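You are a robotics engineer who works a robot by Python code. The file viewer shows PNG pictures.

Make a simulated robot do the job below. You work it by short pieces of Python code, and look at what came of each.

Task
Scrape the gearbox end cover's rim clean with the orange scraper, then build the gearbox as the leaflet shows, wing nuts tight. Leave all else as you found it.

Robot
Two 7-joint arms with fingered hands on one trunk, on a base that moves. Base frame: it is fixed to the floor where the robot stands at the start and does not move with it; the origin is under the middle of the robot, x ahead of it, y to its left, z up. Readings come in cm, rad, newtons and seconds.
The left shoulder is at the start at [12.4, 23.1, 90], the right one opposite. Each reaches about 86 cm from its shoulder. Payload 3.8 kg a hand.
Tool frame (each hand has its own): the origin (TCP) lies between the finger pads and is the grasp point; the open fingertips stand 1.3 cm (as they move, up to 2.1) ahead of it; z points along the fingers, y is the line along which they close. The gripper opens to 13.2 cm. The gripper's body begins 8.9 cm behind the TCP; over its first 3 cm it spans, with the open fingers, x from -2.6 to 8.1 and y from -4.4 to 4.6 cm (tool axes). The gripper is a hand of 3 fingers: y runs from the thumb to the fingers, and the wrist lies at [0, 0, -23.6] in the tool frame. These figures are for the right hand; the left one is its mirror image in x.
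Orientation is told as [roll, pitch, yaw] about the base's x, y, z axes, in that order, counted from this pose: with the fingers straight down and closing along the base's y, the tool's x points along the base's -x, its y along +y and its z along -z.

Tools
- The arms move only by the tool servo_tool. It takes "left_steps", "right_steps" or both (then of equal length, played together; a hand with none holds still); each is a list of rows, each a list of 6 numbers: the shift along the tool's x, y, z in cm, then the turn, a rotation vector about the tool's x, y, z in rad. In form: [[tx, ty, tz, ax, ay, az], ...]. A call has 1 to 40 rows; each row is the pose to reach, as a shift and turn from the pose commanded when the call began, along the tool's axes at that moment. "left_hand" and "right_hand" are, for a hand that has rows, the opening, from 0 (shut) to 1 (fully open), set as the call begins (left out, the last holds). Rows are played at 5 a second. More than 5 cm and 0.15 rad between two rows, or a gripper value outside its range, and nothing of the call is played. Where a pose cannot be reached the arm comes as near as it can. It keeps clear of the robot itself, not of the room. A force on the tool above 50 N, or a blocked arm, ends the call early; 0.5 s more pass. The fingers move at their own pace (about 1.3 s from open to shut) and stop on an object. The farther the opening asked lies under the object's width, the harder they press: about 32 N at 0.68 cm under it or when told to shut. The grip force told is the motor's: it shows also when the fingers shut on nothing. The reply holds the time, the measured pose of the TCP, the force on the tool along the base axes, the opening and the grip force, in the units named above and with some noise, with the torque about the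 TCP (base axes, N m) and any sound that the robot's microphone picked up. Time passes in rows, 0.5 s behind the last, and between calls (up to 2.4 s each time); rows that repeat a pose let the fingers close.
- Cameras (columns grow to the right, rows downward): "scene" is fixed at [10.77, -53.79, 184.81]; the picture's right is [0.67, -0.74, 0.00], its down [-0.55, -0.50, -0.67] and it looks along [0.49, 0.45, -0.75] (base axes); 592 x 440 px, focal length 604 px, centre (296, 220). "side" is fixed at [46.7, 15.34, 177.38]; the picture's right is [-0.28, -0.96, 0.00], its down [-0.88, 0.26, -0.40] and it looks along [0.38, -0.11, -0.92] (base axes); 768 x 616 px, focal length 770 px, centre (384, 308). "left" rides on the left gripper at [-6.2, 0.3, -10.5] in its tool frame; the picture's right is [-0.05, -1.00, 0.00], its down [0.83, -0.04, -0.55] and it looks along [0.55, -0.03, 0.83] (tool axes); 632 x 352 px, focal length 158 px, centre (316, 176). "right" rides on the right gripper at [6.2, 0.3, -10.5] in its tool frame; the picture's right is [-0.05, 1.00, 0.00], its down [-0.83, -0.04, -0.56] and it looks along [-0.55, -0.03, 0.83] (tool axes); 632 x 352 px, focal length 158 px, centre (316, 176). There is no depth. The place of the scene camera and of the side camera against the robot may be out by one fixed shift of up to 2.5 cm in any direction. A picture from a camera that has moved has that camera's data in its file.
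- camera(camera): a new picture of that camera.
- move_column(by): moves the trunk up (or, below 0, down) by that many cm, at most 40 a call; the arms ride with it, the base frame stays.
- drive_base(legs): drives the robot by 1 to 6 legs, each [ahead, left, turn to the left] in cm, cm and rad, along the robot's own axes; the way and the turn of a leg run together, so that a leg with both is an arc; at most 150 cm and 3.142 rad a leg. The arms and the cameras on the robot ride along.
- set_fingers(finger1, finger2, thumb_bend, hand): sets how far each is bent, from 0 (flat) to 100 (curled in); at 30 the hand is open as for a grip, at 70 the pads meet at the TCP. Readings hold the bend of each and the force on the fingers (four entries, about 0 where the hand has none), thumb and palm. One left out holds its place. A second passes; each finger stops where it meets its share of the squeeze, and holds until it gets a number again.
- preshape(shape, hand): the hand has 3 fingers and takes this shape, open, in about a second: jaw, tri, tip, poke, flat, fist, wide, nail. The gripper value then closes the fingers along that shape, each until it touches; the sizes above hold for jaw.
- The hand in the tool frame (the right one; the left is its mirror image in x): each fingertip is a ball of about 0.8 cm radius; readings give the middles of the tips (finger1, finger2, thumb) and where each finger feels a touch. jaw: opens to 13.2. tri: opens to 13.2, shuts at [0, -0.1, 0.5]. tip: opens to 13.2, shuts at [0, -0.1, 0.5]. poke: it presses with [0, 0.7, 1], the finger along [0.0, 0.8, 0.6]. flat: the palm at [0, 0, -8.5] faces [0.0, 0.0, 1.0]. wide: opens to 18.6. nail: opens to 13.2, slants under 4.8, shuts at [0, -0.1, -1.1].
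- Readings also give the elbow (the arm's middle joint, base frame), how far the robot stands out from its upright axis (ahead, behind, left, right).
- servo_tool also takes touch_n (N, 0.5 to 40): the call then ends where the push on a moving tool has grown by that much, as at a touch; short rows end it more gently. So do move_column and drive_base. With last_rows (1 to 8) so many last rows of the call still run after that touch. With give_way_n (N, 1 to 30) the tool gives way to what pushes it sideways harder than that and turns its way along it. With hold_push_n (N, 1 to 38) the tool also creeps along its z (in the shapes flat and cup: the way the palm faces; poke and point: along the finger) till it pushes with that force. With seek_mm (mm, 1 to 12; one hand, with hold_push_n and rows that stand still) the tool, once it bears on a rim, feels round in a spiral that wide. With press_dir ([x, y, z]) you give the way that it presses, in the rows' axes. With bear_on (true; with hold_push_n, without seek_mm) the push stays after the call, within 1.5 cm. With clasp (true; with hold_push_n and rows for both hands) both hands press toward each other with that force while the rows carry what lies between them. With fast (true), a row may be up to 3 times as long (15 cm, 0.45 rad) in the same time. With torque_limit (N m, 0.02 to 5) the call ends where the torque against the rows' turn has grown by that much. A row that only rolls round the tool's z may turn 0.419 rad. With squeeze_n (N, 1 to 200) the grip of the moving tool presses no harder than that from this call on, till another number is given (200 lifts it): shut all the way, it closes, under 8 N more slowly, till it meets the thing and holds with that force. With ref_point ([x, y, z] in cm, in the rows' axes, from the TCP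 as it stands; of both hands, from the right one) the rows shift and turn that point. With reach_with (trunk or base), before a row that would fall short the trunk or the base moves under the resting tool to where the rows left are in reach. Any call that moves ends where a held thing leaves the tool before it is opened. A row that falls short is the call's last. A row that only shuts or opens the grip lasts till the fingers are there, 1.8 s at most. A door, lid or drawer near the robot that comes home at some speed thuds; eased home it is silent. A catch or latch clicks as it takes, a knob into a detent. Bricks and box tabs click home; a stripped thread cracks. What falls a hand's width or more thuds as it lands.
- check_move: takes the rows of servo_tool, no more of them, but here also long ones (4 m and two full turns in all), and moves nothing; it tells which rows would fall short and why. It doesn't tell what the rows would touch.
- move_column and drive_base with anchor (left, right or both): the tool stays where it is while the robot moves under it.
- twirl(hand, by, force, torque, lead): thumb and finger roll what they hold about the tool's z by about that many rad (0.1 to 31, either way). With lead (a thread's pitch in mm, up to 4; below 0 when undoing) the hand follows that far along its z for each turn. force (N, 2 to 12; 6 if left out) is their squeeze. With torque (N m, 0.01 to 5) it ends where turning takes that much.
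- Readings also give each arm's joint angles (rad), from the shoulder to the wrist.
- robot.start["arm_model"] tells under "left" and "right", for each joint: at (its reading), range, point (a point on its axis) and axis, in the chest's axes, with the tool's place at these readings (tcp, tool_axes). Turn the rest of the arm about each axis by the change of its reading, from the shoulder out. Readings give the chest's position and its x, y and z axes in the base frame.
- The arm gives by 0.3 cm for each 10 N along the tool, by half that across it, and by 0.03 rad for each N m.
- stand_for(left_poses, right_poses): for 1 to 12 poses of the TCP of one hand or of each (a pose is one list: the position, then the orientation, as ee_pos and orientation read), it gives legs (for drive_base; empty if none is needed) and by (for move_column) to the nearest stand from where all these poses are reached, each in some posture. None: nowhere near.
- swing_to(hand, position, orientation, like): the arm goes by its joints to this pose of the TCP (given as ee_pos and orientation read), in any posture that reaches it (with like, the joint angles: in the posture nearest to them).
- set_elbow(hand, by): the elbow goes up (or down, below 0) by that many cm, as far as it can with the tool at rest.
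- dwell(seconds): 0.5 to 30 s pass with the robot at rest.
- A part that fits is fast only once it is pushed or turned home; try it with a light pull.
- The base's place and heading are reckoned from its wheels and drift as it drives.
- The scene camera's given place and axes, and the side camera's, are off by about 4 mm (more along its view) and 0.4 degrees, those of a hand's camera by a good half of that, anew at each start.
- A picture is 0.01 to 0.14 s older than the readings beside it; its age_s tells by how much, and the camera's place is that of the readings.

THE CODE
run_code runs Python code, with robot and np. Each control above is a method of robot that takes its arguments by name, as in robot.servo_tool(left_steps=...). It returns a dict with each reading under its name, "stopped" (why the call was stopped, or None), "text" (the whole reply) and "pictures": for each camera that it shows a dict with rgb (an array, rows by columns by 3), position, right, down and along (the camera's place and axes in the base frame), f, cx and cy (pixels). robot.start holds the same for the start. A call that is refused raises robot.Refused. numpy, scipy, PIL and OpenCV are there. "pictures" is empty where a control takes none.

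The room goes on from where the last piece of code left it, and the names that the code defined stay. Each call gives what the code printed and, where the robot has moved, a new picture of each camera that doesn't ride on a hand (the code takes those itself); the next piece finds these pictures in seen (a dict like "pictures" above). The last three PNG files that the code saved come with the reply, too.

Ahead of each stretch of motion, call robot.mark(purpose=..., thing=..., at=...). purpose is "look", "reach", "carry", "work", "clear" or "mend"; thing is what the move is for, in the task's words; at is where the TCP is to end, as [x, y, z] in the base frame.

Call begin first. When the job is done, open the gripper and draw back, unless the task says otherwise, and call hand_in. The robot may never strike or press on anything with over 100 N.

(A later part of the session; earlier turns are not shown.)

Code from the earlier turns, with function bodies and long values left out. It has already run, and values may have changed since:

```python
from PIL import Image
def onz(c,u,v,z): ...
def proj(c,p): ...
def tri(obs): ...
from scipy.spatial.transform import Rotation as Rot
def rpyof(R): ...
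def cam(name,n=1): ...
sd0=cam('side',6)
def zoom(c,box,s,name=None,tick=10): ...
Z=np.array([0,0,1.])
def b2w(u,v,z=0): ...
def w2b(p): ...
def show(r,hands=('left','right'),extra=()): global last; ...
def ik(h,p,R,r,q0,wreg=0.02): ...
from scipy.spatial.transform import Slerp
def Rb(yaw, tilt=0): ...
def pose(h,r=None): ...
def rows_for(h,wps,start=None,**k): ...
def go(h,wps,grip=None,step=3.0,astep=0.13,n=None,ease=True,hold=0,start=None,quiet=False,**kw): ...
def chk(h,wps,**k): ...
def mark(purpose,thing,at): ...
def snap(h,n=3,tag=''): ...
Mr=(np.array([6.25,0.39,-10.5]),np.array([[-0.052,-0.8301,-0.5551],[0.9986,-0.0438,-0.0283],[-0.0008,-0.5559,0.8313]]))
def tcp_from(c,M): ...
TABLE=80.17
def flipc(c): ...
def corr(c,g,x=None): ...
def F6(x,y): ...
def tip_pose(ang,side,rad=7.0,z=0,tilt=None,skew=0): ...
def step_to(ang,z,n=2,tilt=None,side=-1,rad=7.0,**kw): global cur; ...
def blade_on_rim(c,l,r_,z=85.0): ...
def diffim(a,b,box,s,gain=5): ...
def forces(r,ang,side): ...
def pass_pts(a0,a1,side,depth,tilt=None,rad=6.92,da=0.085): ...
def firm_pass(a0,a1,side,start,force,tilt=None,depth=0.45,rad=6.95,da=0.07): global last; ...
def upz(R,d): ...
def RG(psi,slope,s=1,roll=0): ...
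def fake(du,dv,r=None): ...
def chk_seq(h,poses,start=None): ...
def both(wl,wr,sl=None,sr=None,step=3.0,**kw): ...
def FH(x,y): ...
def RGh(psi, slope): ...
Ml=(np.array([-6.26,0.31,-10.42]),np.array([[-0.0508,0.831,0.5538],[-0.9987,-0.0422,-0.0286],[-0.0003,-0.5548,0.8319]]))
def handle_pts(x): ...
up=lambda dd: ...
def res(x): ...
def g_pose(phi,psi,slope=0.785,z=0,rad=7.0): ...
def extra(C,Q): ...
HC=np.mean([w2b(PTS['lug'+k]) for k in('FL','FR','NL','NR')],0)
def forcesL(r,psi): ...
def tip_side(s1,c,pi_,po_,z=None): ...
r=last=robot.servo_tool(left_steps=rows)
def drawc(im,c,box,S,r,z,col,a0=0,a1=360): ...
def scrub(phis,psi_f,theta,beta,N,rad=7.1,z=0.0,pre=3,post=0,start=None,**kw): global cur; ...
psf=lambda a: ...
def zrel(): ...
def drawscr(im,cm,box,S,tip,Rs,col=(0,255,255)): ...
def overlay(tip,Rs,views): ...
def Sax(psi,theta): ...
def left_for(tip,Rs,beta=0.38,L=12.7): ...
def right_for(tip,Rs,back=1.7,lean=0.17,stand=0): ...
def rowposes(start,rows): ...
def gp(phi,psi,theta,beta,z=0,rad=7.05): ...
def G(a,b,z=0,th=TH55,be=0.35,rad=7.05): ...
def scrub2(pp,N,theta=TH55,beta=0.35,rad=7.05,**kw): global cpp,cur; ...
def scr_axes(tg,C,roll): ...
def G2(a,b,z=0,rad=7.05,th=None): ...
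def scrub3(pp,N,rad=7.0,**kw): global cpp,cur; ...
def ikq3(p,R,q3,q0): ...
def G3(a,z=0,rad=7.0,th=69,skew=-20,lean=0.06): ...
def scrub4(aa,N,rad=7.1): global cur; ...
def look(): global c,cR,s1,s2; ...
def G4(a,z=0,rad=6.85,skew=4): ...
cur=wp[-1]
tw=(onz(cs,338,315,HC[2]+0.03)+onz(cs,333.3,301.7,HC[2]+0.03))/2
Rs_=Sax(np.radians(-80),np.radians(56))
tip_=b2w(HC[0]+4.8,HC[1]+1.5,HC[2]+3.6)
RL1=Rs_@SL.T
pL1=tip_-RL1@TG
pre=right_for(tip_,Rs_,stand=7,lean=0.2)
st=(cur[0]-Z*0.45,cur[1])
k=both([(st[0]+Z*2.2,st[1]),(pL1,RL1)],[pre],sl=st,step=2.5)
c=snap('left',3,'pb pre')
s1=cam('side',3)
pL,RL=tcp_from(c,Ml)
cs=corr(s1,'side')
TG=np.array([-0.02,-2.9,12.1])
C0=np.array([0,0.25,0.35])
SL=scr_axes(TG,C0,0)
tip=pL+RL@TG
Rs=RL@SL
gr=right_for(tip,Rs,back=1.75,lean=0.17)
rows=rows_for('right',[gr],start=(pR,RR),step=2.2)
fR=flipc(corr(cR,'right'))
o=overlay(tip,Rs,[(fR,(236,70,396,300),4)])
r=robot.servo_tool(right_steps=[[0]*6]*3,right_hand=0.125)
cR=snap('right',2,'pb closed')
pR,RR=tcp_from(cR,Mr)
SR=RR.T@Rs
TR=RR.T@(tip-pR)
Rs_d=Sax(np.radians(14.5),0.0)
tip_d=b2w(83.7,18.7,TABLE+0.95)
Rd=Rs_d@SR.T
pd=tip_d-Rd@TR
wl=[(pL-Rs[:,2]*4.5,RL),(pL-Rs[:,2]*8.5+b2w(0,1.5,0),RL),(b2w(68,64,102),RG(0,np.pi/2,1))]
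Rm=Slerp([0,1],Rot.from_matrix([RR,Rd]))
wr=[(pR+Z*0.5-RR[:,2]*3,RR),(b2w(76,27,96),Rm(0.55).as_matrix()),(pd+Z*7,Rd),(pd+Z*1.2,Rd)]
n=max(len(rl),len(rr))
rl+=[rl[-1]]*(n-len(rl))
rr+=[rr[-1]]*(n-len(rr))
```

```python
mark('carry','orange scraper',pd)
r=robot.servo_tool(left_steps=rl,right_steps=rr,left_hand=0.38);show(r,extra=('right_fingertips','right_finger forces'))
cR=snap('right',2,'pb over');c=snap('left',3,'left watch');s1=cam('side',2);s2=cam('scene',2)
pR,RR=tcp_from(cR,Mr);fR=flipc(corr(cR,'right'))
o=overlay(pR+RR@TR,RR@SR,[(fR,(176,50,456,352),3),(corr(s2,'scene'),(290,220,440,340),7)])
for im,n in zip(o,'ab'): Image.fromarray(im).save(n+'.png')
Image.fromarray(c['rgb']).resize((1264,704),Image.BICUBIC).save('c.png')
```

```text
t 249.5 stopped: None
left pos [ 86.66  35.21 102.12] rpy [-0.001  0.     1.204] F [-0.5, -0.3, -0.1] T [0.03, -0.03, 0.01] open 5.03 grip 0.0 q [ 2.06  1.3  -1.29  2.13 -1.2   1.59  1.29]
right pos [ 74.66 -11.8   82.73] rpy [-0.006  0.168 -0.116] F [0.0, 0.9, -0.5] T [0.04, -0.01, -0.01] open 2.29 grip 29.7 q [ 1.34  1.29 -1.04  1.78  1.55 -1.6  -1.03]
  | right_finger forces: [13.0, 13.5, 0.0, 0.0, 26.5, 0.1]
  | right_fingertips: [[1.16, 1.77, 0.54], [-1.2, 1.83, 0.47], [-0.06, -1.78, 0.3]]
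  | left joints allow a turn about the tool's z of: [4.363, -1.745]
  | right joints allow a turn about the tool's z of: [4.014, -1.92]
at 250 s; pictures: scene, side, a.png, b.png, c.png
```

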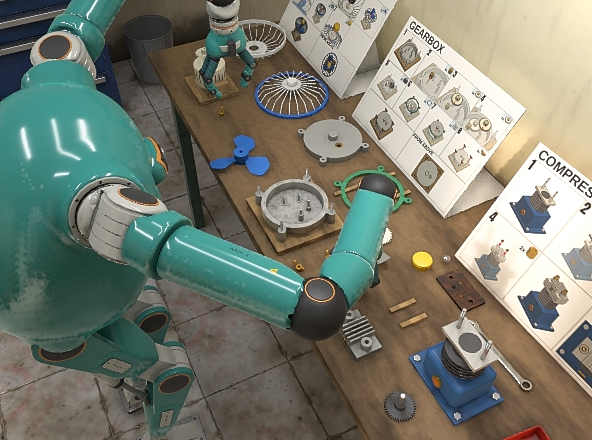

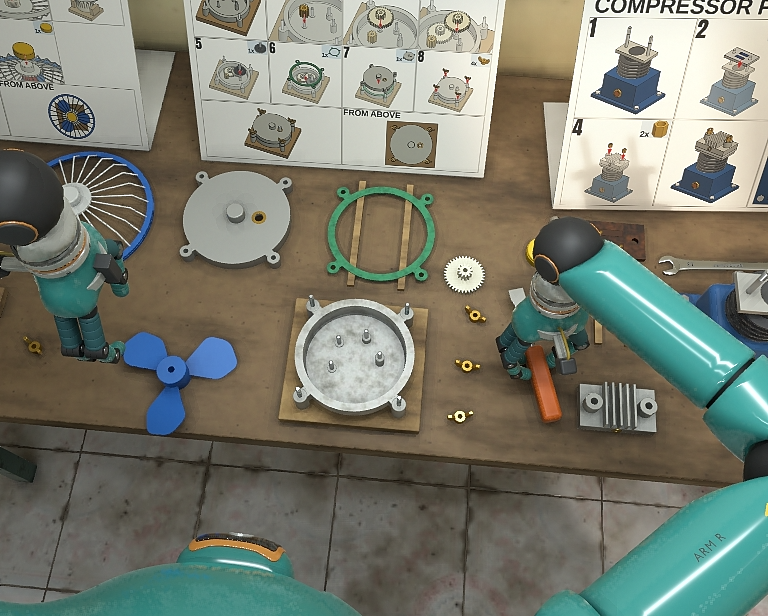

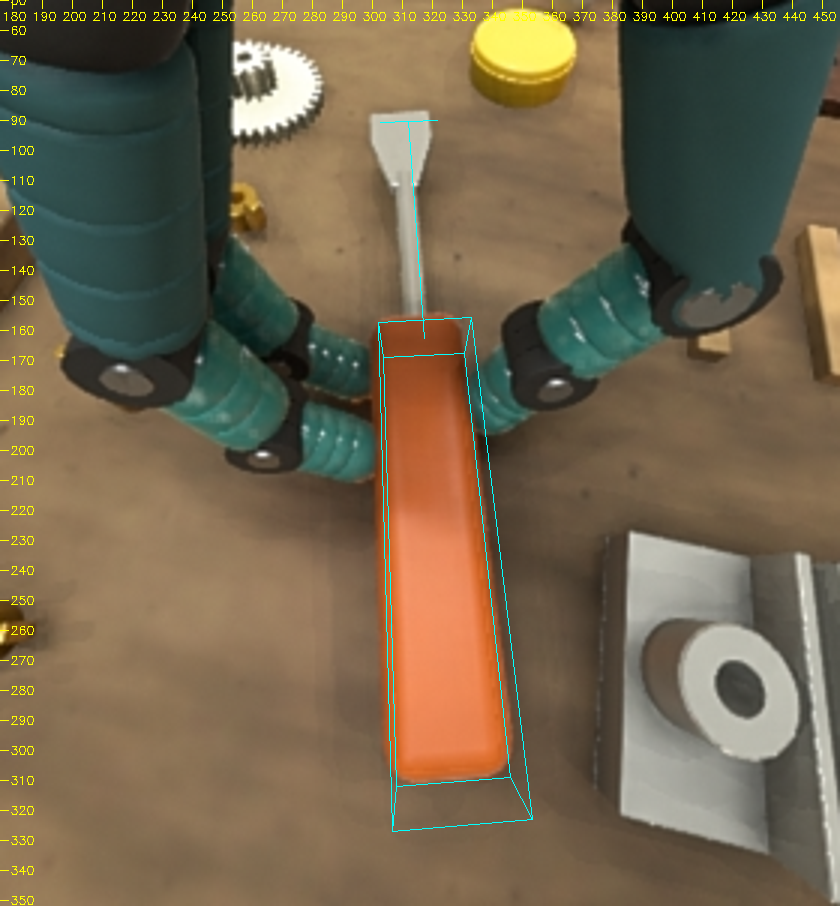

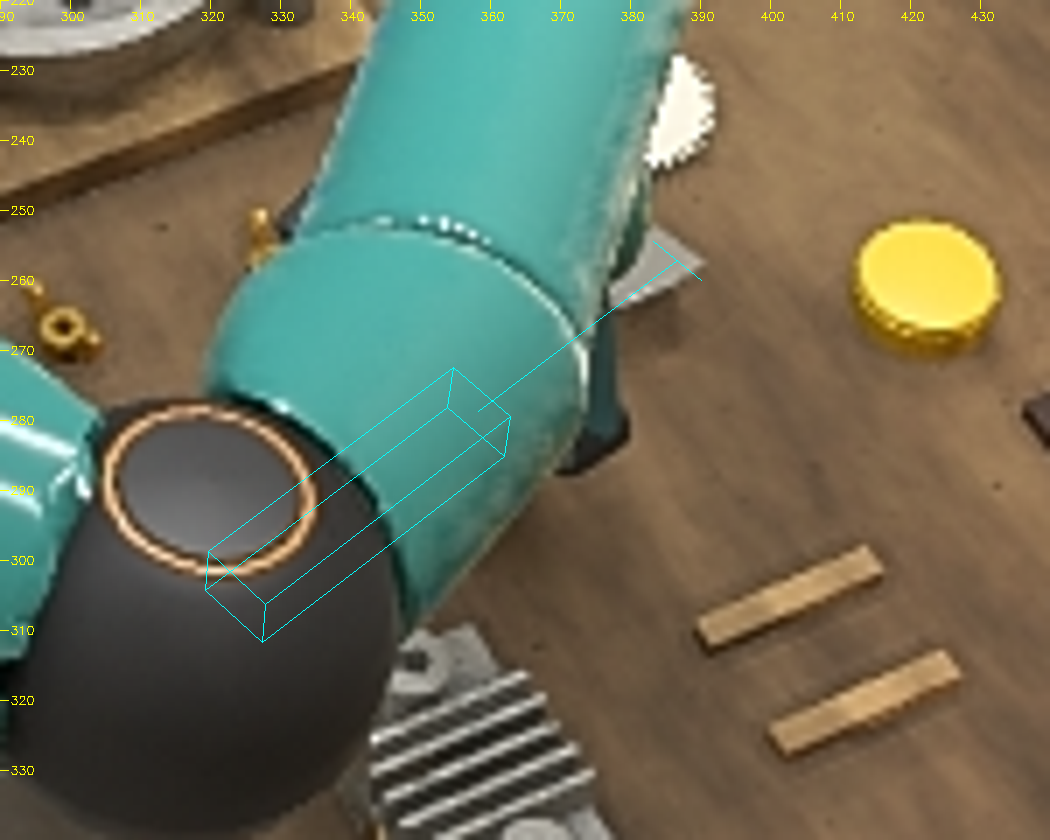

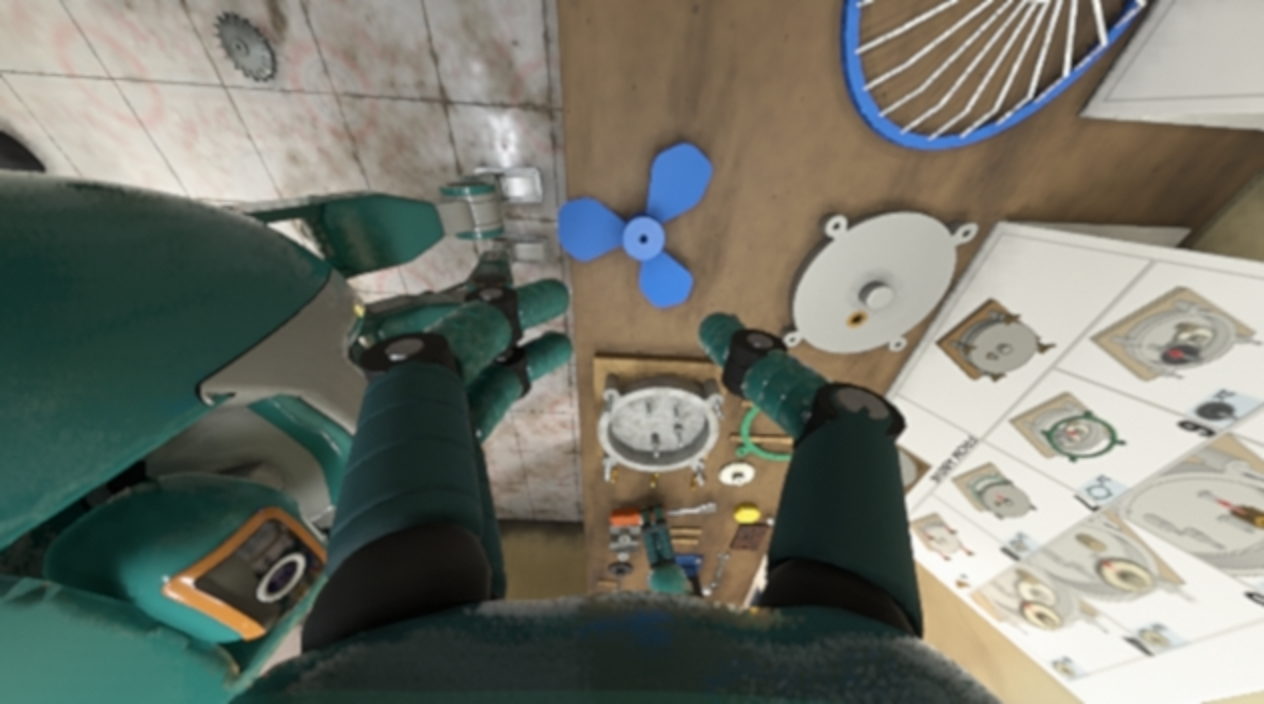

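```python
r=go('right',[(pd-Z*0.25,Rd)],start=(pR,RR),step=0.5,ease=False,touch_n=2.5)
pR,RR=pose('right')
up=[(pR+Z*4,RR),(b2w(66,8,100),Rb(np.radians(-25),0))]
rows=[[0]*6]*2+rows_for('right',up,step=3.2)
mark('clear','orange scraper',up[-1][0])
r=robot.servo_tool(right_steps=rows,right_hand=0.36);show(r,('right',))
cR=snap('right',4,'after scraper');s1=cam('side',2)
Image.fromarray(flipc(cR)['rgb']).resize((1580,880),Image.BICUBIC).save('a.png')
Image.fromarray(np.vstack([zoom(s1,(480,260,620,440),3),zoom(sd0,(480,260,620,440),3)])).save('b.png')
```

```text
t 250.9 stopped: stopped in row 3 (right hand): the force on the tool changed by as much as was asked; the commanded pose now lies on the row's line, as far along as the tool got
right pos [ 74.5  -11.5   81.65] rpy [-0.006  0.168 -0.116] F [0.2, 0.1, -0.3] T [0.02, 0.06, 0.0] open 2.3 grip 29.9 q [ 1.32  1.28 -1.05  1.79  1.54 -1.58 -1.02]
  | right_bend: [65.0, 64.0, 63.0]
  | right_finger forces: [13.9, 13.5, 0.0, 0.0, 27.3, 0.1]
  | right_fingertips: [[1.2, 1.75, 0.46], [-1.2, 1.83, 0.47], [-0.06, -1.78, 0.3]]
  | right joints allow a turn about the tool's z of: [4.014, -1.92]
  | stopped in row 3 (right hand): the force on the tool changed by as much as was asked; the commanded pose now lies on the row's line, as far along as the tool got
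  bench [73.65 16.09 81.65] rows 3
t 254.4 stopped: None
right pos [ 64.61 -16.23 100.07] rpy [ 0.007 -0.002 -0.812] F [1.0, 0.4, 0.0] T [0.01, 0.03, -0.01] open 4.85 grip 0.1 q [ 1.35  1.9  -0.8   2.09  1.92 -1.57 -0.5 ]
  | right joints allow a turn about the tool's z of: [3.491, -2.443]
at 254 s; pictures: scene, side, a.png, b.png
```

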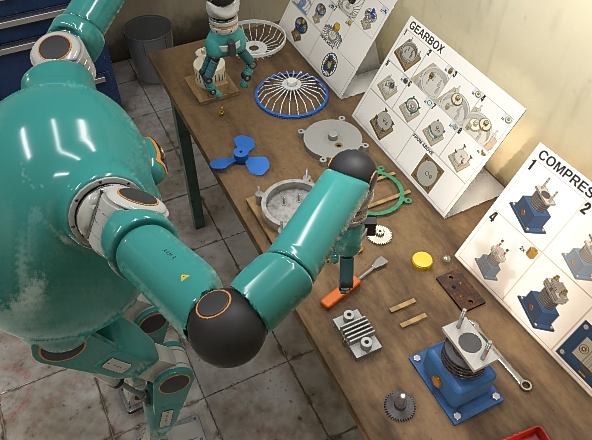

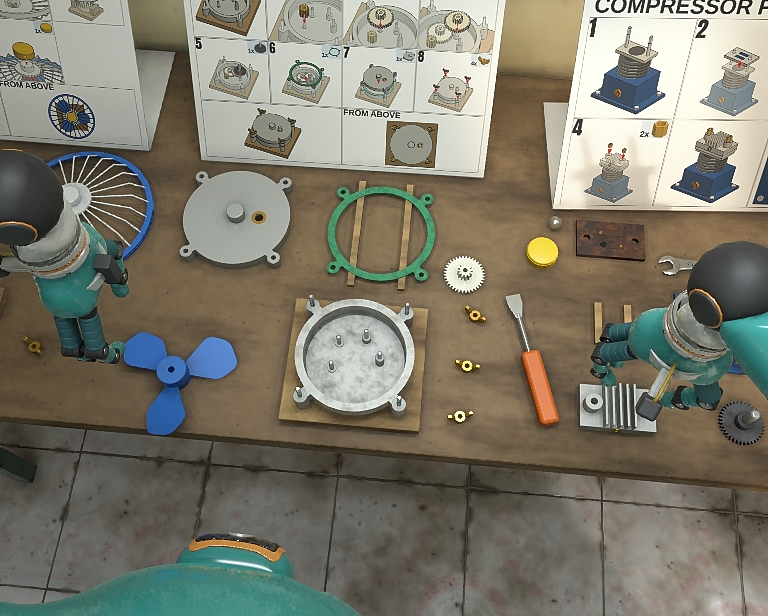

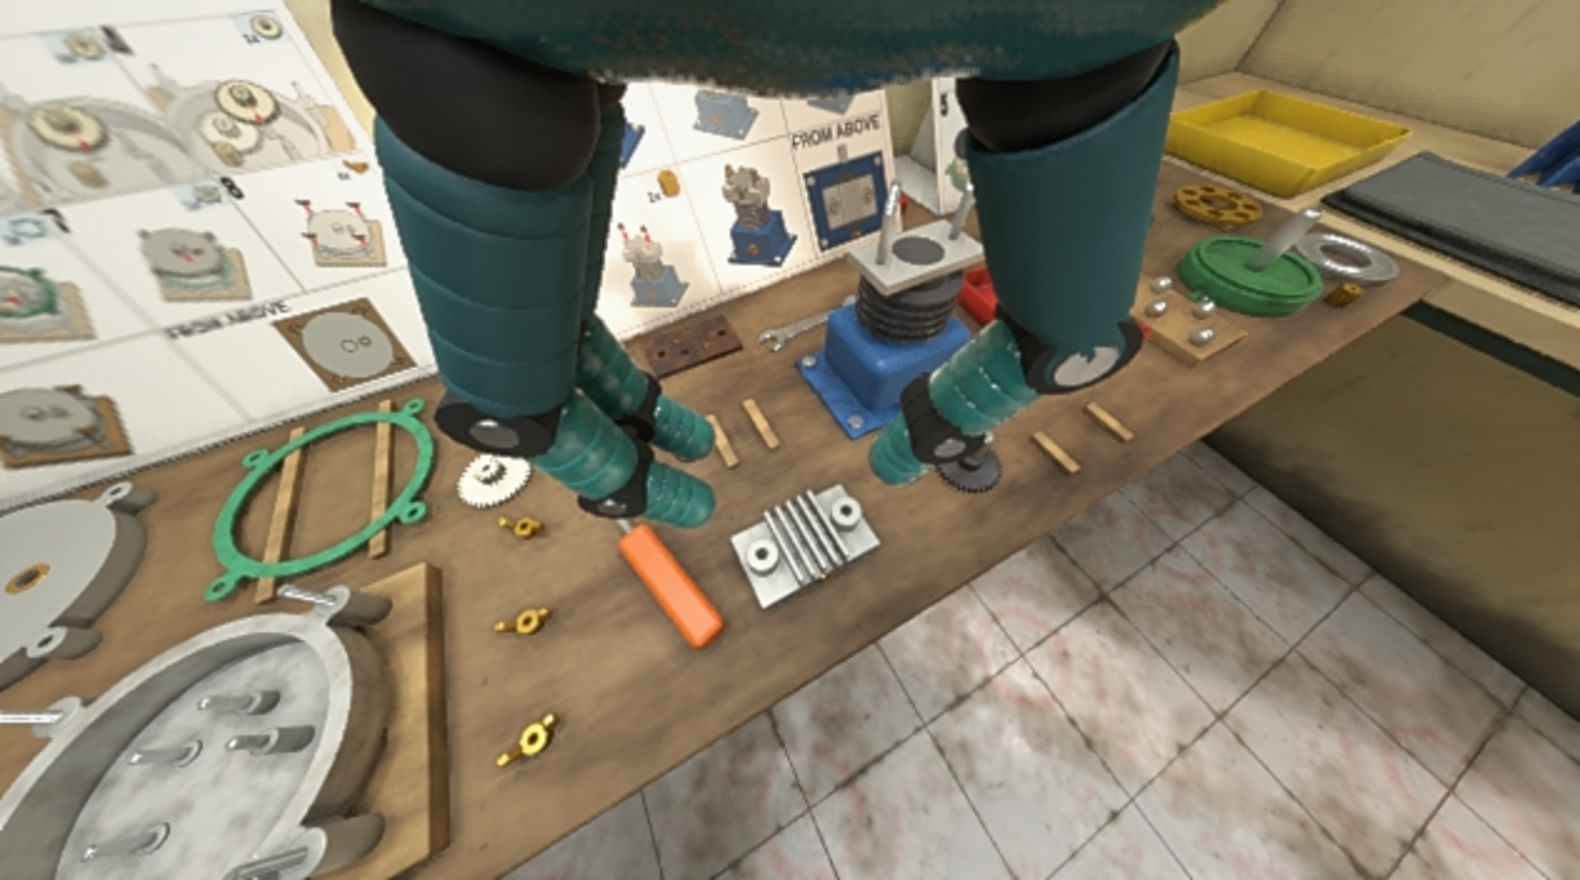

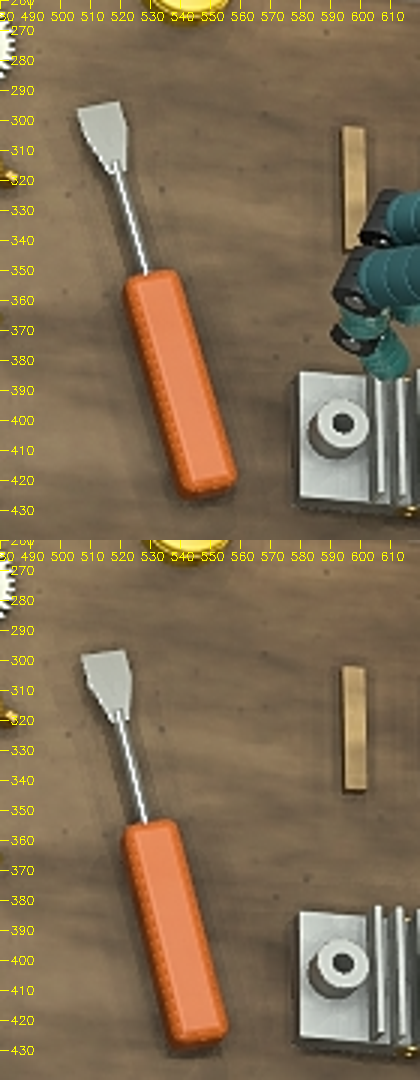

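```python
fR=flipc(corr(cR,'right'))
zoom(fR,(460,60,600,160),9,'a.png')
pin0=onz(fR,537.5,118,TABLE+1.0);print(w2b(pin0))
for dv in (42,46,50):
    q,e=ik('right',pin0+b2w(0,dv,0.3),Rb(np.radians(-35),0),last,np.array(last['right_joint angles']));print(dv,q.round(2),round(e,2))
print(last['stands out'],last['robot x, y, heading'])
s=robot.stand_for(right_poses=[[float(x) for x in np.r_[pin0,rpyof(Rb(np.radians(-35),0))]]]);print(s['text'])
```

```text
[ 64.18 -63.8   81.17]
42 [ 0.86  1.83 -1.13  1.23  2.07 -1.08 -1.39] 0.0
46 [ 0.92  1.89 -1.19  1.42  2.02 -1.02 -1.24] 0.0
50 [ 0.95  1.93 -1.2   1.59  1.95 -0.99 -1.08] 0.0
[46.9, 28.0, 51.5, 61.7] [43.36, 33.45, -0.368]
legs: [[7.5, -45.0, 0.0]]
by: 0.0
at 254 s; pictures: scene, side, a.png
```

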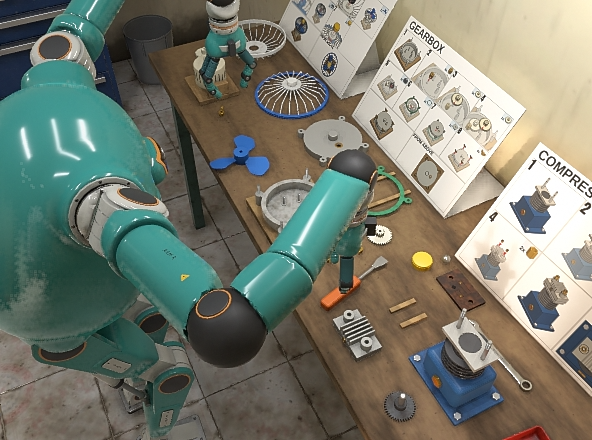

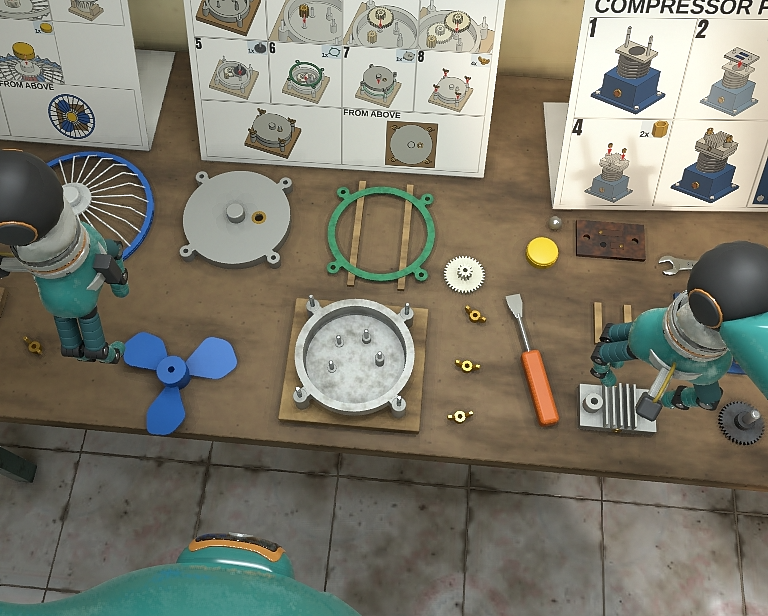

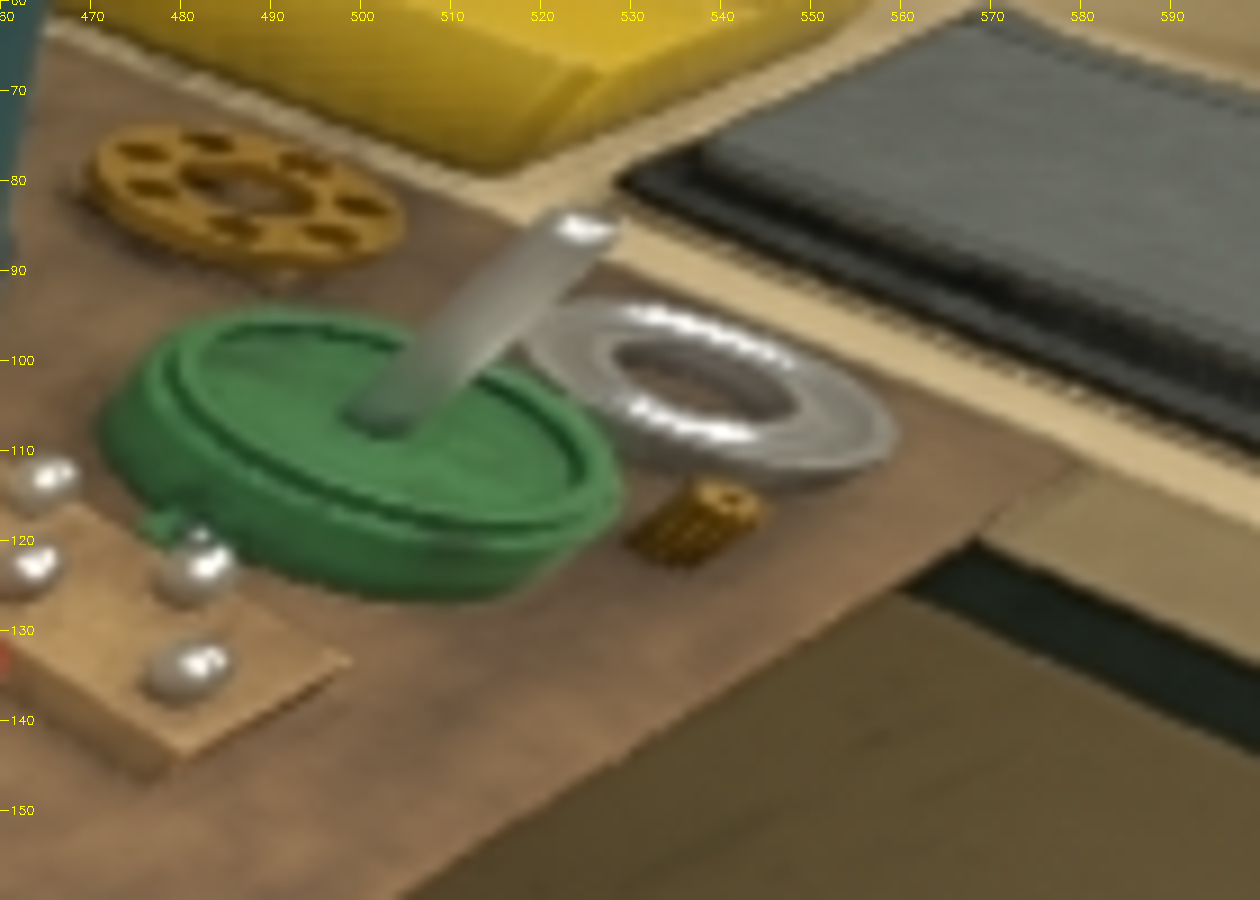

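```python
cR_pre=cR;stand0=list(last['robot x, y, heading'])
mark('reach','brass pinion',pin0+Z*19)
r=robot.drive_base(legs=[[0,-42,0]]);show(r,extra=('robot x','stands'))
cR=snap('right',4,'after drive R');cL=snap('left',4,'after drive R')
Image.fromarray(flipc(cR)['rgb']).resize((1580,880),Image.BICUBIC).save('a.png')
Image.fromarray(cL['rgb']).resize((1264,704),Image.BICUBIC).save('b.png')
```

```text
t 258.4 stopped: None
left pos [ 71.38  -3.19 101.98] rpy [0.001 0.001 1.201] F [0.2, 0.3, 0.0] T [0.0, 0.03, 0.05] open 5.03 grip 0.1 q [ 2.06  1.3  -1.29  2.12 -1.2   1.59  1.29]
right pos [ 49.28 -54.74  99.97] rpy [ 0.008 -0.001 -0.811] F [0.0, 0.6, -0.3] T [0.0, -0.01, -0.03] open 4.85 grip 0.1 q [ 1.35  1.91 -0.8   2.09  1.92 -1.57 -0.51]
  | robot x, y, heading: [28.32, -4.72, -0.368]
  | stands out: [46.9, 28.0, 51.4, 61.8]
at 258 s; pictures: scene, side, a.png, b.png
```

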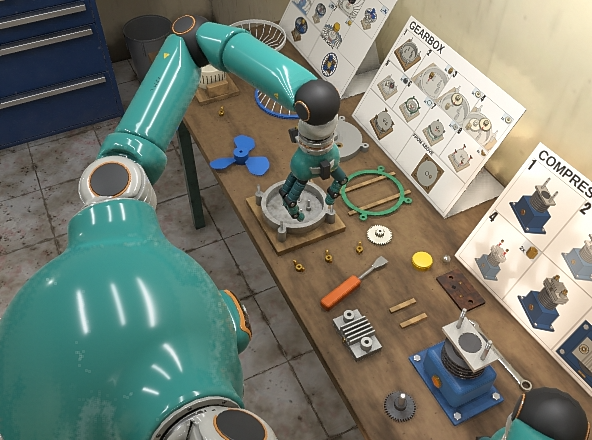

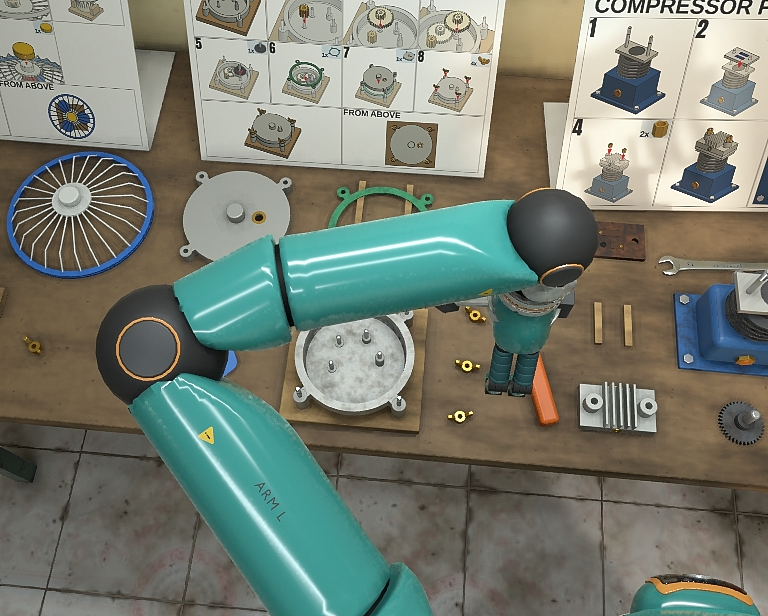

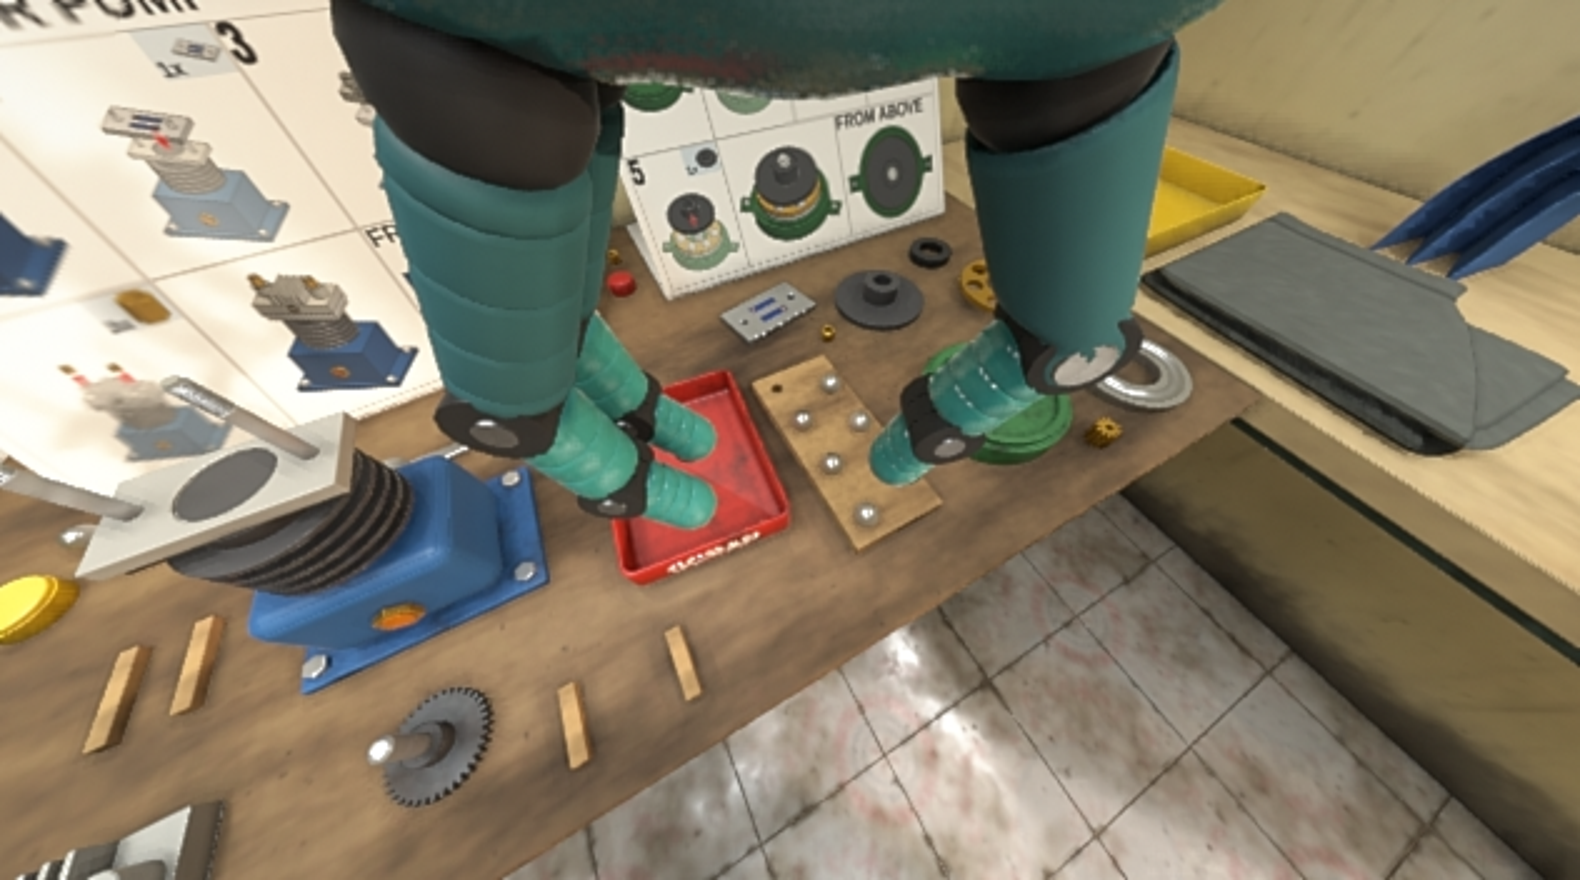

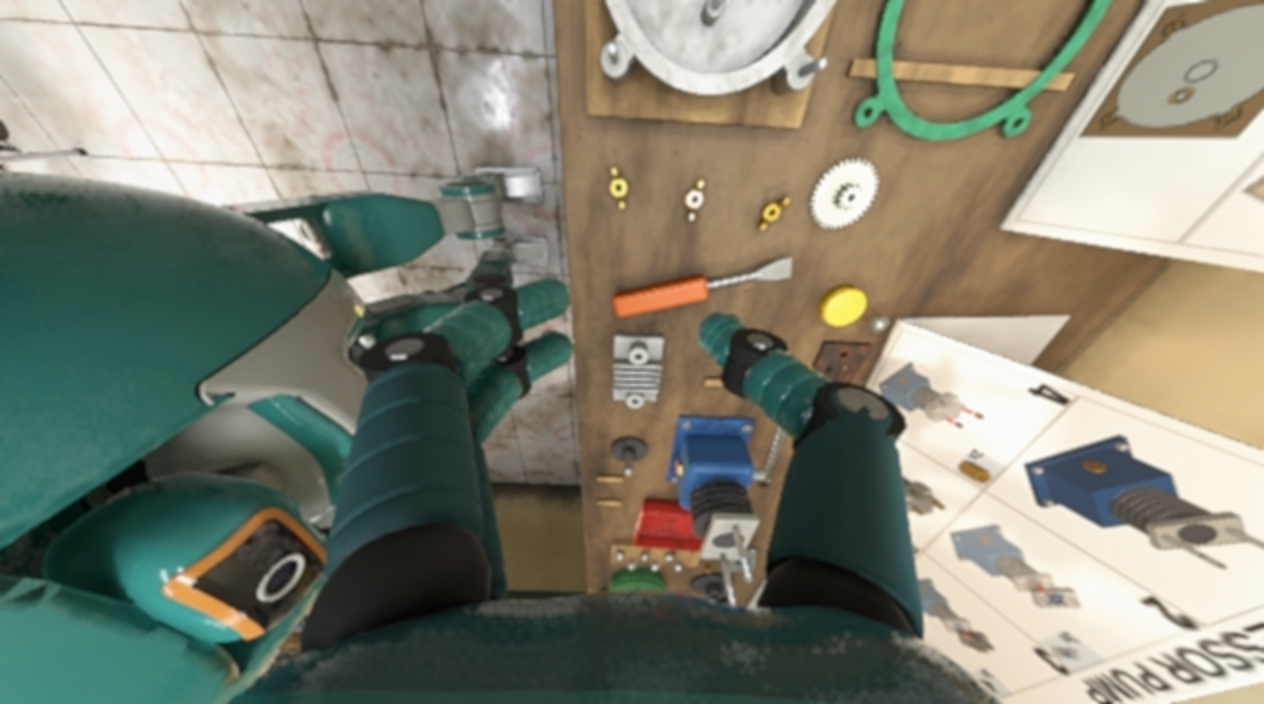

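```python
fR=flipc(corr(cR,'right'))
zoom(fR,(380,120,500,200),10,'a.png')
print(w2b(onz(fR,441.5,172.3,TABLE+1.0)))
for nm,(u,v),z in (('green edge',(428.5,170),TABLE+1),('green edge2',(420,180),TABLE+0.5),('washer',(452,163),TABLE+0.3),('washer2',(440,157),TABLE+0.3),('edge',(470,183),TABLE)): print(nm,w2b(onz(fR,u,v,z)))
```

```text
[ 64.43 -64.35  81.17]
green edge [ 66.25 -62.35  81.17]
green edge2 [ 65.41 -59.05  80.67]
washer [ 65.11 -69.67  80.47]
washer2 [ 67.73 -68.8   80.47]
edge [ 59.65 -68.49  80.17]
at 258 s; pictures: a.png
```

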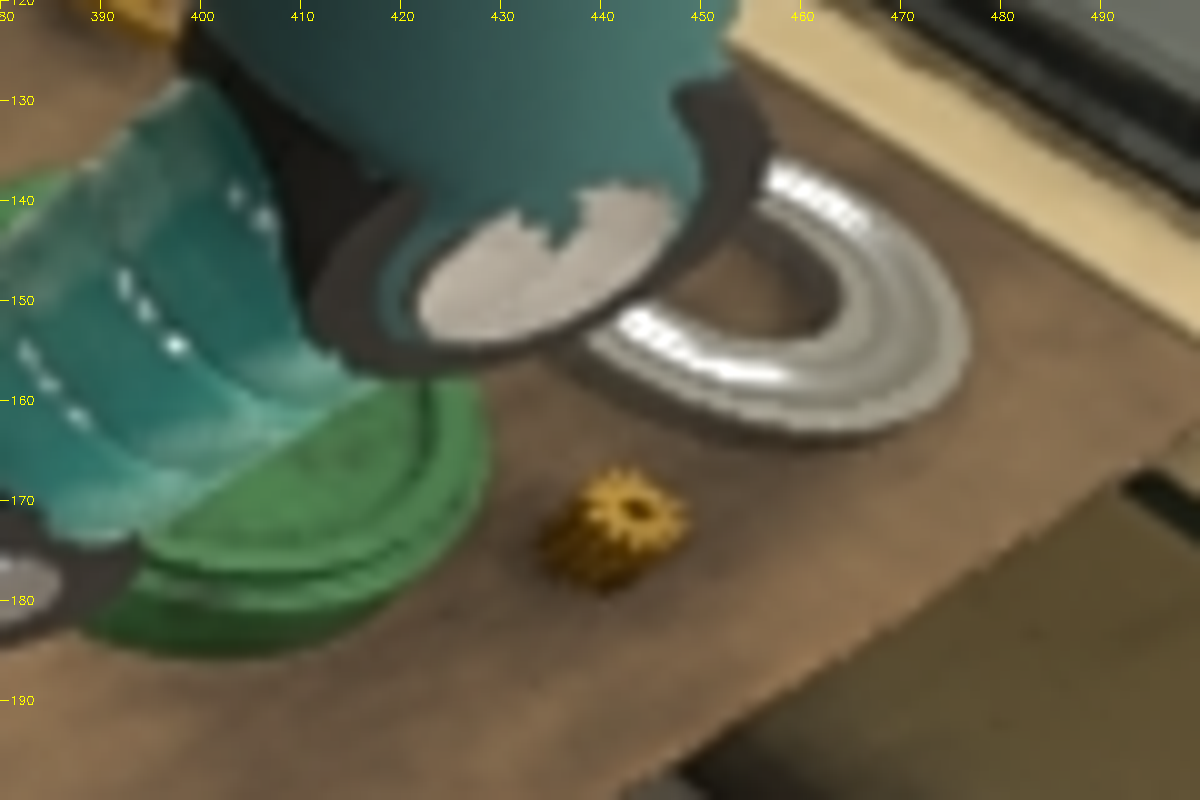

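```python
pp0=onz(fR,441.5,172.3,TABLE+1.0);Rg=Rb(np.radians(36),0)
P1=np.r_[pp0[:2],TABLE+7.5]
wp=[(P1+b2w(0,8,6.5),Rb(np.radians(20),0)),(P1,Rg)]
chk('right',wp+[(P1-Z*5.7,Rg)])
mark('reach','brass pinion',P1)
r=go('right',wp,grip=0.33,step=3.3)
cR2=snap('right',4,'over pinion');f2=flipc(corr(cR2,'right'))
Image.fromarray(f2['rgb']).resize((1264,704),Image.BICUBIC).save('a.png');zoom(f2,(280,175,350,245),14,'b.png')
```

```text
every row is in reach
right fingertips at the last pose, as now bent (base frame): [[35.0, -80.5, 81.5], [37.3, -79.8, 81.5], [37.8, -86.3, 81.6]]
t 261.4 stopped: None
right pos [ 36.85 -83.2   87.54] rpy [0.004 0.    0.262] F [0.0, 0.8, 0.1] T [0.02, -0.02, 0.02] open 4.27 grip 0.1 q [ 1.08  1.87 -1.23  1.16  2.06 -1.24 -2.67]
  | right_bend: [57.0, 57.0, 57.0]
  | right_finger forces: [0.1, 0.0, 0.0, 0.1, 0.1, 0.0]
  | right_fingertips: [[1.18, 2.99, 0.45], [-1.19, 3.0, 0.61], [0.01, -3.11, 0.36]]
  | right joints allow a turn about the tool's z of: [5.585, -0.349]
  bench [ 64.33 -64.36  87.54] rows 13
at 261 s; pictures: scene, side, a.png, b.png
```

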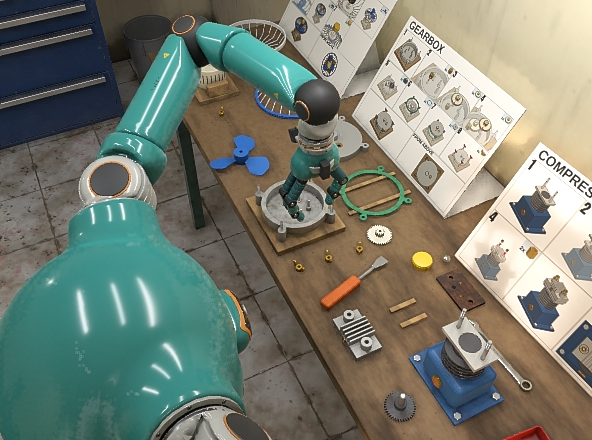

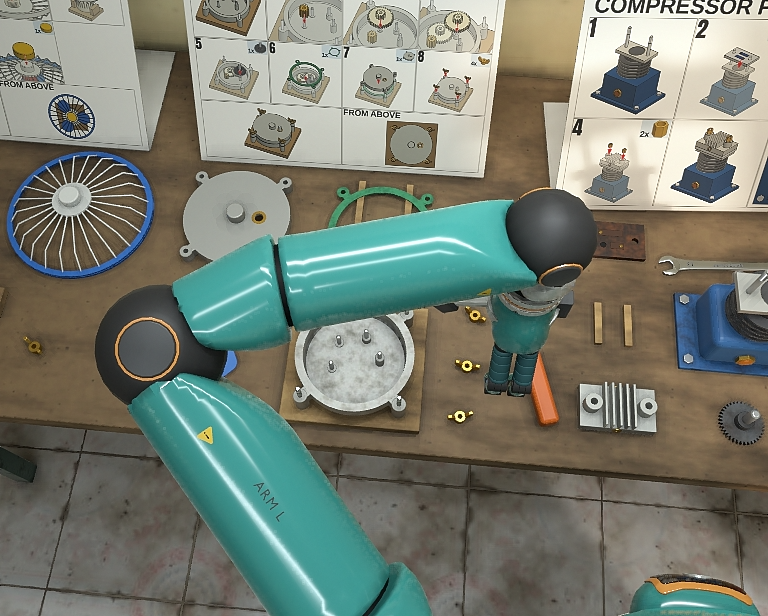

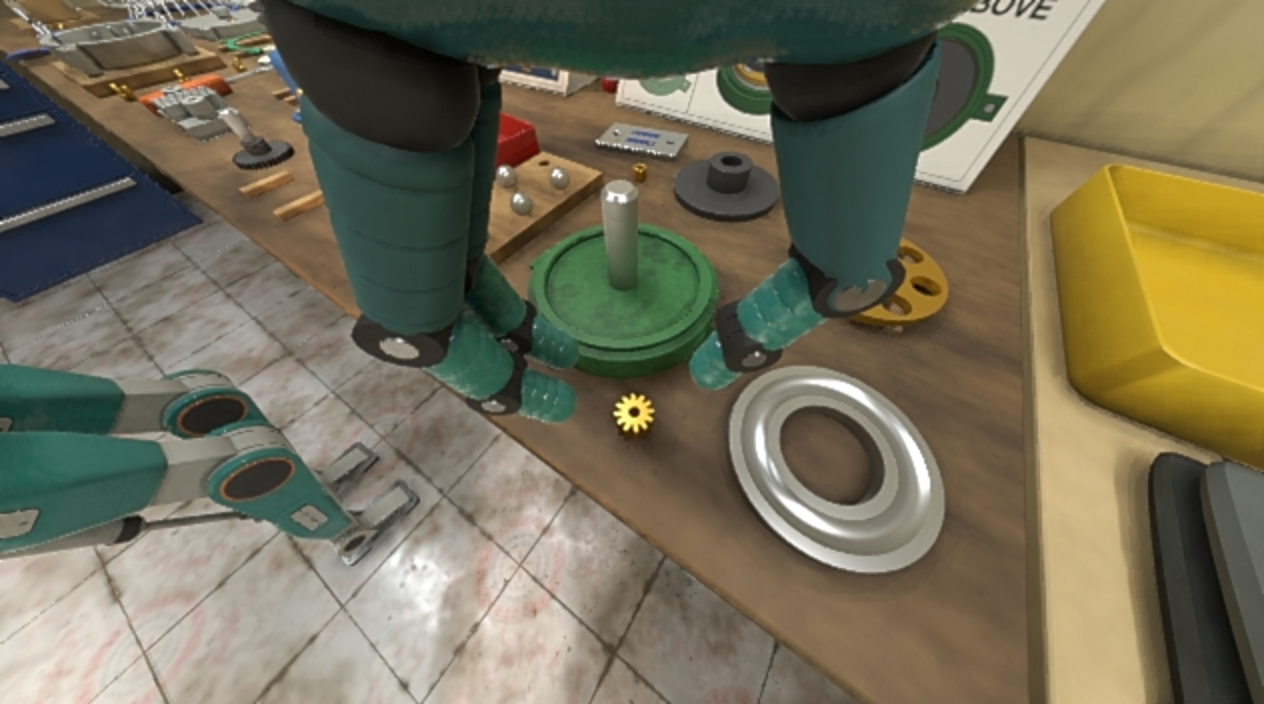

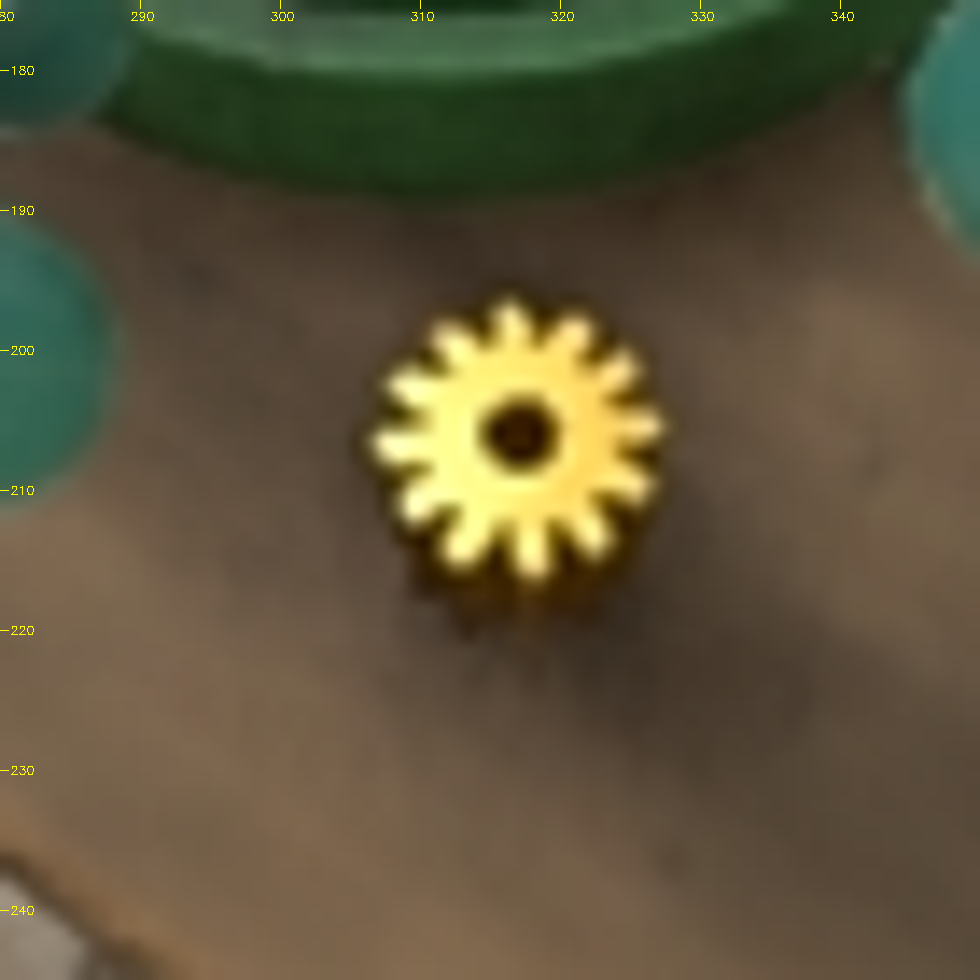

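```python
pt,e=tri([(fR,443.8,171.0),(f2,317.1,206.0)]);print(w2b(pt),e)
for h in (1.6,1.8,2.0):
    a_,b_=onz(f2,306.5,206.7,TABLE+h),onz(f2,327.6,205.3,TABLE+h);print(h,np.linalg.norm(a_-b_),w2b(onz(f2,317.1,206.0,TABLE+h)),'bore',np.linalg.norm(onz(f2,314.2,206.1,TABLE+h)-onz(f2,320,205.9,TABLE+h)))
pR,RR=tcp_from(cR2,Mr);print(RR.T@(pt-pR))
# bottom front tooth
top=onz(f2,318.2,216.3,pt[2]);print(proj(f2,np.r_[top[:2],TABLE]))
```

```text
[ 64.37 -64.03  82.1 ] [array([-0.3, -0.4]), array([-0.6,  0.7])]
1.6 2.2775325821493637 [ 64.59 -63.96  81.77] bore 0.624861914971854
1.8 2.2489102427990453 [ 64.52 -64.01  81.97] bore 0.6170091141304554
2.0 2.2202879034487366 [ 64.45 -64.06  82.17] bore 0.6091563132890692
[-0.16  0.16  5.47]
[318.06 222.21]
at 261 s; pictures: none, as the robot has not moved
```

```python
pg=np.r_[pt[:2],82.0]-Rg@np.array([0,0.18,0])
mark('reach','brass pinion',pg)
r=go('right',[(pg,Rg)],start=(pR,RR),step=2.0)
r=robot.servo_tool(right_steps=[[0]*6]*3,right_hand=0.0,squeeze_n=18);show(r,('right',),extra=('right_fingertips','right_touch','right_finger forces'))
cR3=snap('right',4,'pinion gripped');f3=flipc(corr(cR3,'right'))
zoom(f3,(266,140,366,230),10,'a.png')
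```

```text
t 262.7 stopped: None
right pos [ 37.27 -83.17  82.2 ] rpy [-0.004 -0.002  0.263] F [0.3, 0.0, -0.1] T [0.03, -0.02, 0.0] open 4.27 grip 0.0 q [ 1.01  1.8  -1.25  1.15  2.08 -1.12 -2.67]
  | right_bend: [57.0, 57.0, 57.0]
  | right_finger forces: [0.1, 0.0, 0.1, 0.1, 0.1, 0.0]
  | right_fingertips: [[1.18, 2.99, 0.45], [-1.19, 3.0, 0.61], [0.01, -3.11, 0.36]]
  | right joints allow a turn about the tool's z of: [5.585, -0.349]
  bench [ 64.71 -64.18  82.2 ] rows 5
t 264.8 stopped: None
right pos [ 37.28 -83.17  82.19] rpy [-0.006 -0.002  0.263] F [0.8, -0.9, 0.5] T [0.02, 0.0, -0.01] open 0.84 grip 12.4 q [ 1.01  1.8  -1.25  1.15  2.08 -1.12 -2.67]
  | right_finger forces: [4.7, 9.8, 0.0, 0.1, 11.4, 0.0]
  | right_fingertips: [[1.21, 0.35, 0.34], [-1.18, 1.32, 0.61], [-0.07, -1.17, 0.33]]
  | right_touch: [[0.57, 0.2, 0.27], [-0.79, 0.88, 0.5], [-0.21, -0.57, 0.37]]
  | right joints allow a turn about the tool's z of: [5.585, -0.349]
at 265 s; pictures: scene, side, a.png
```

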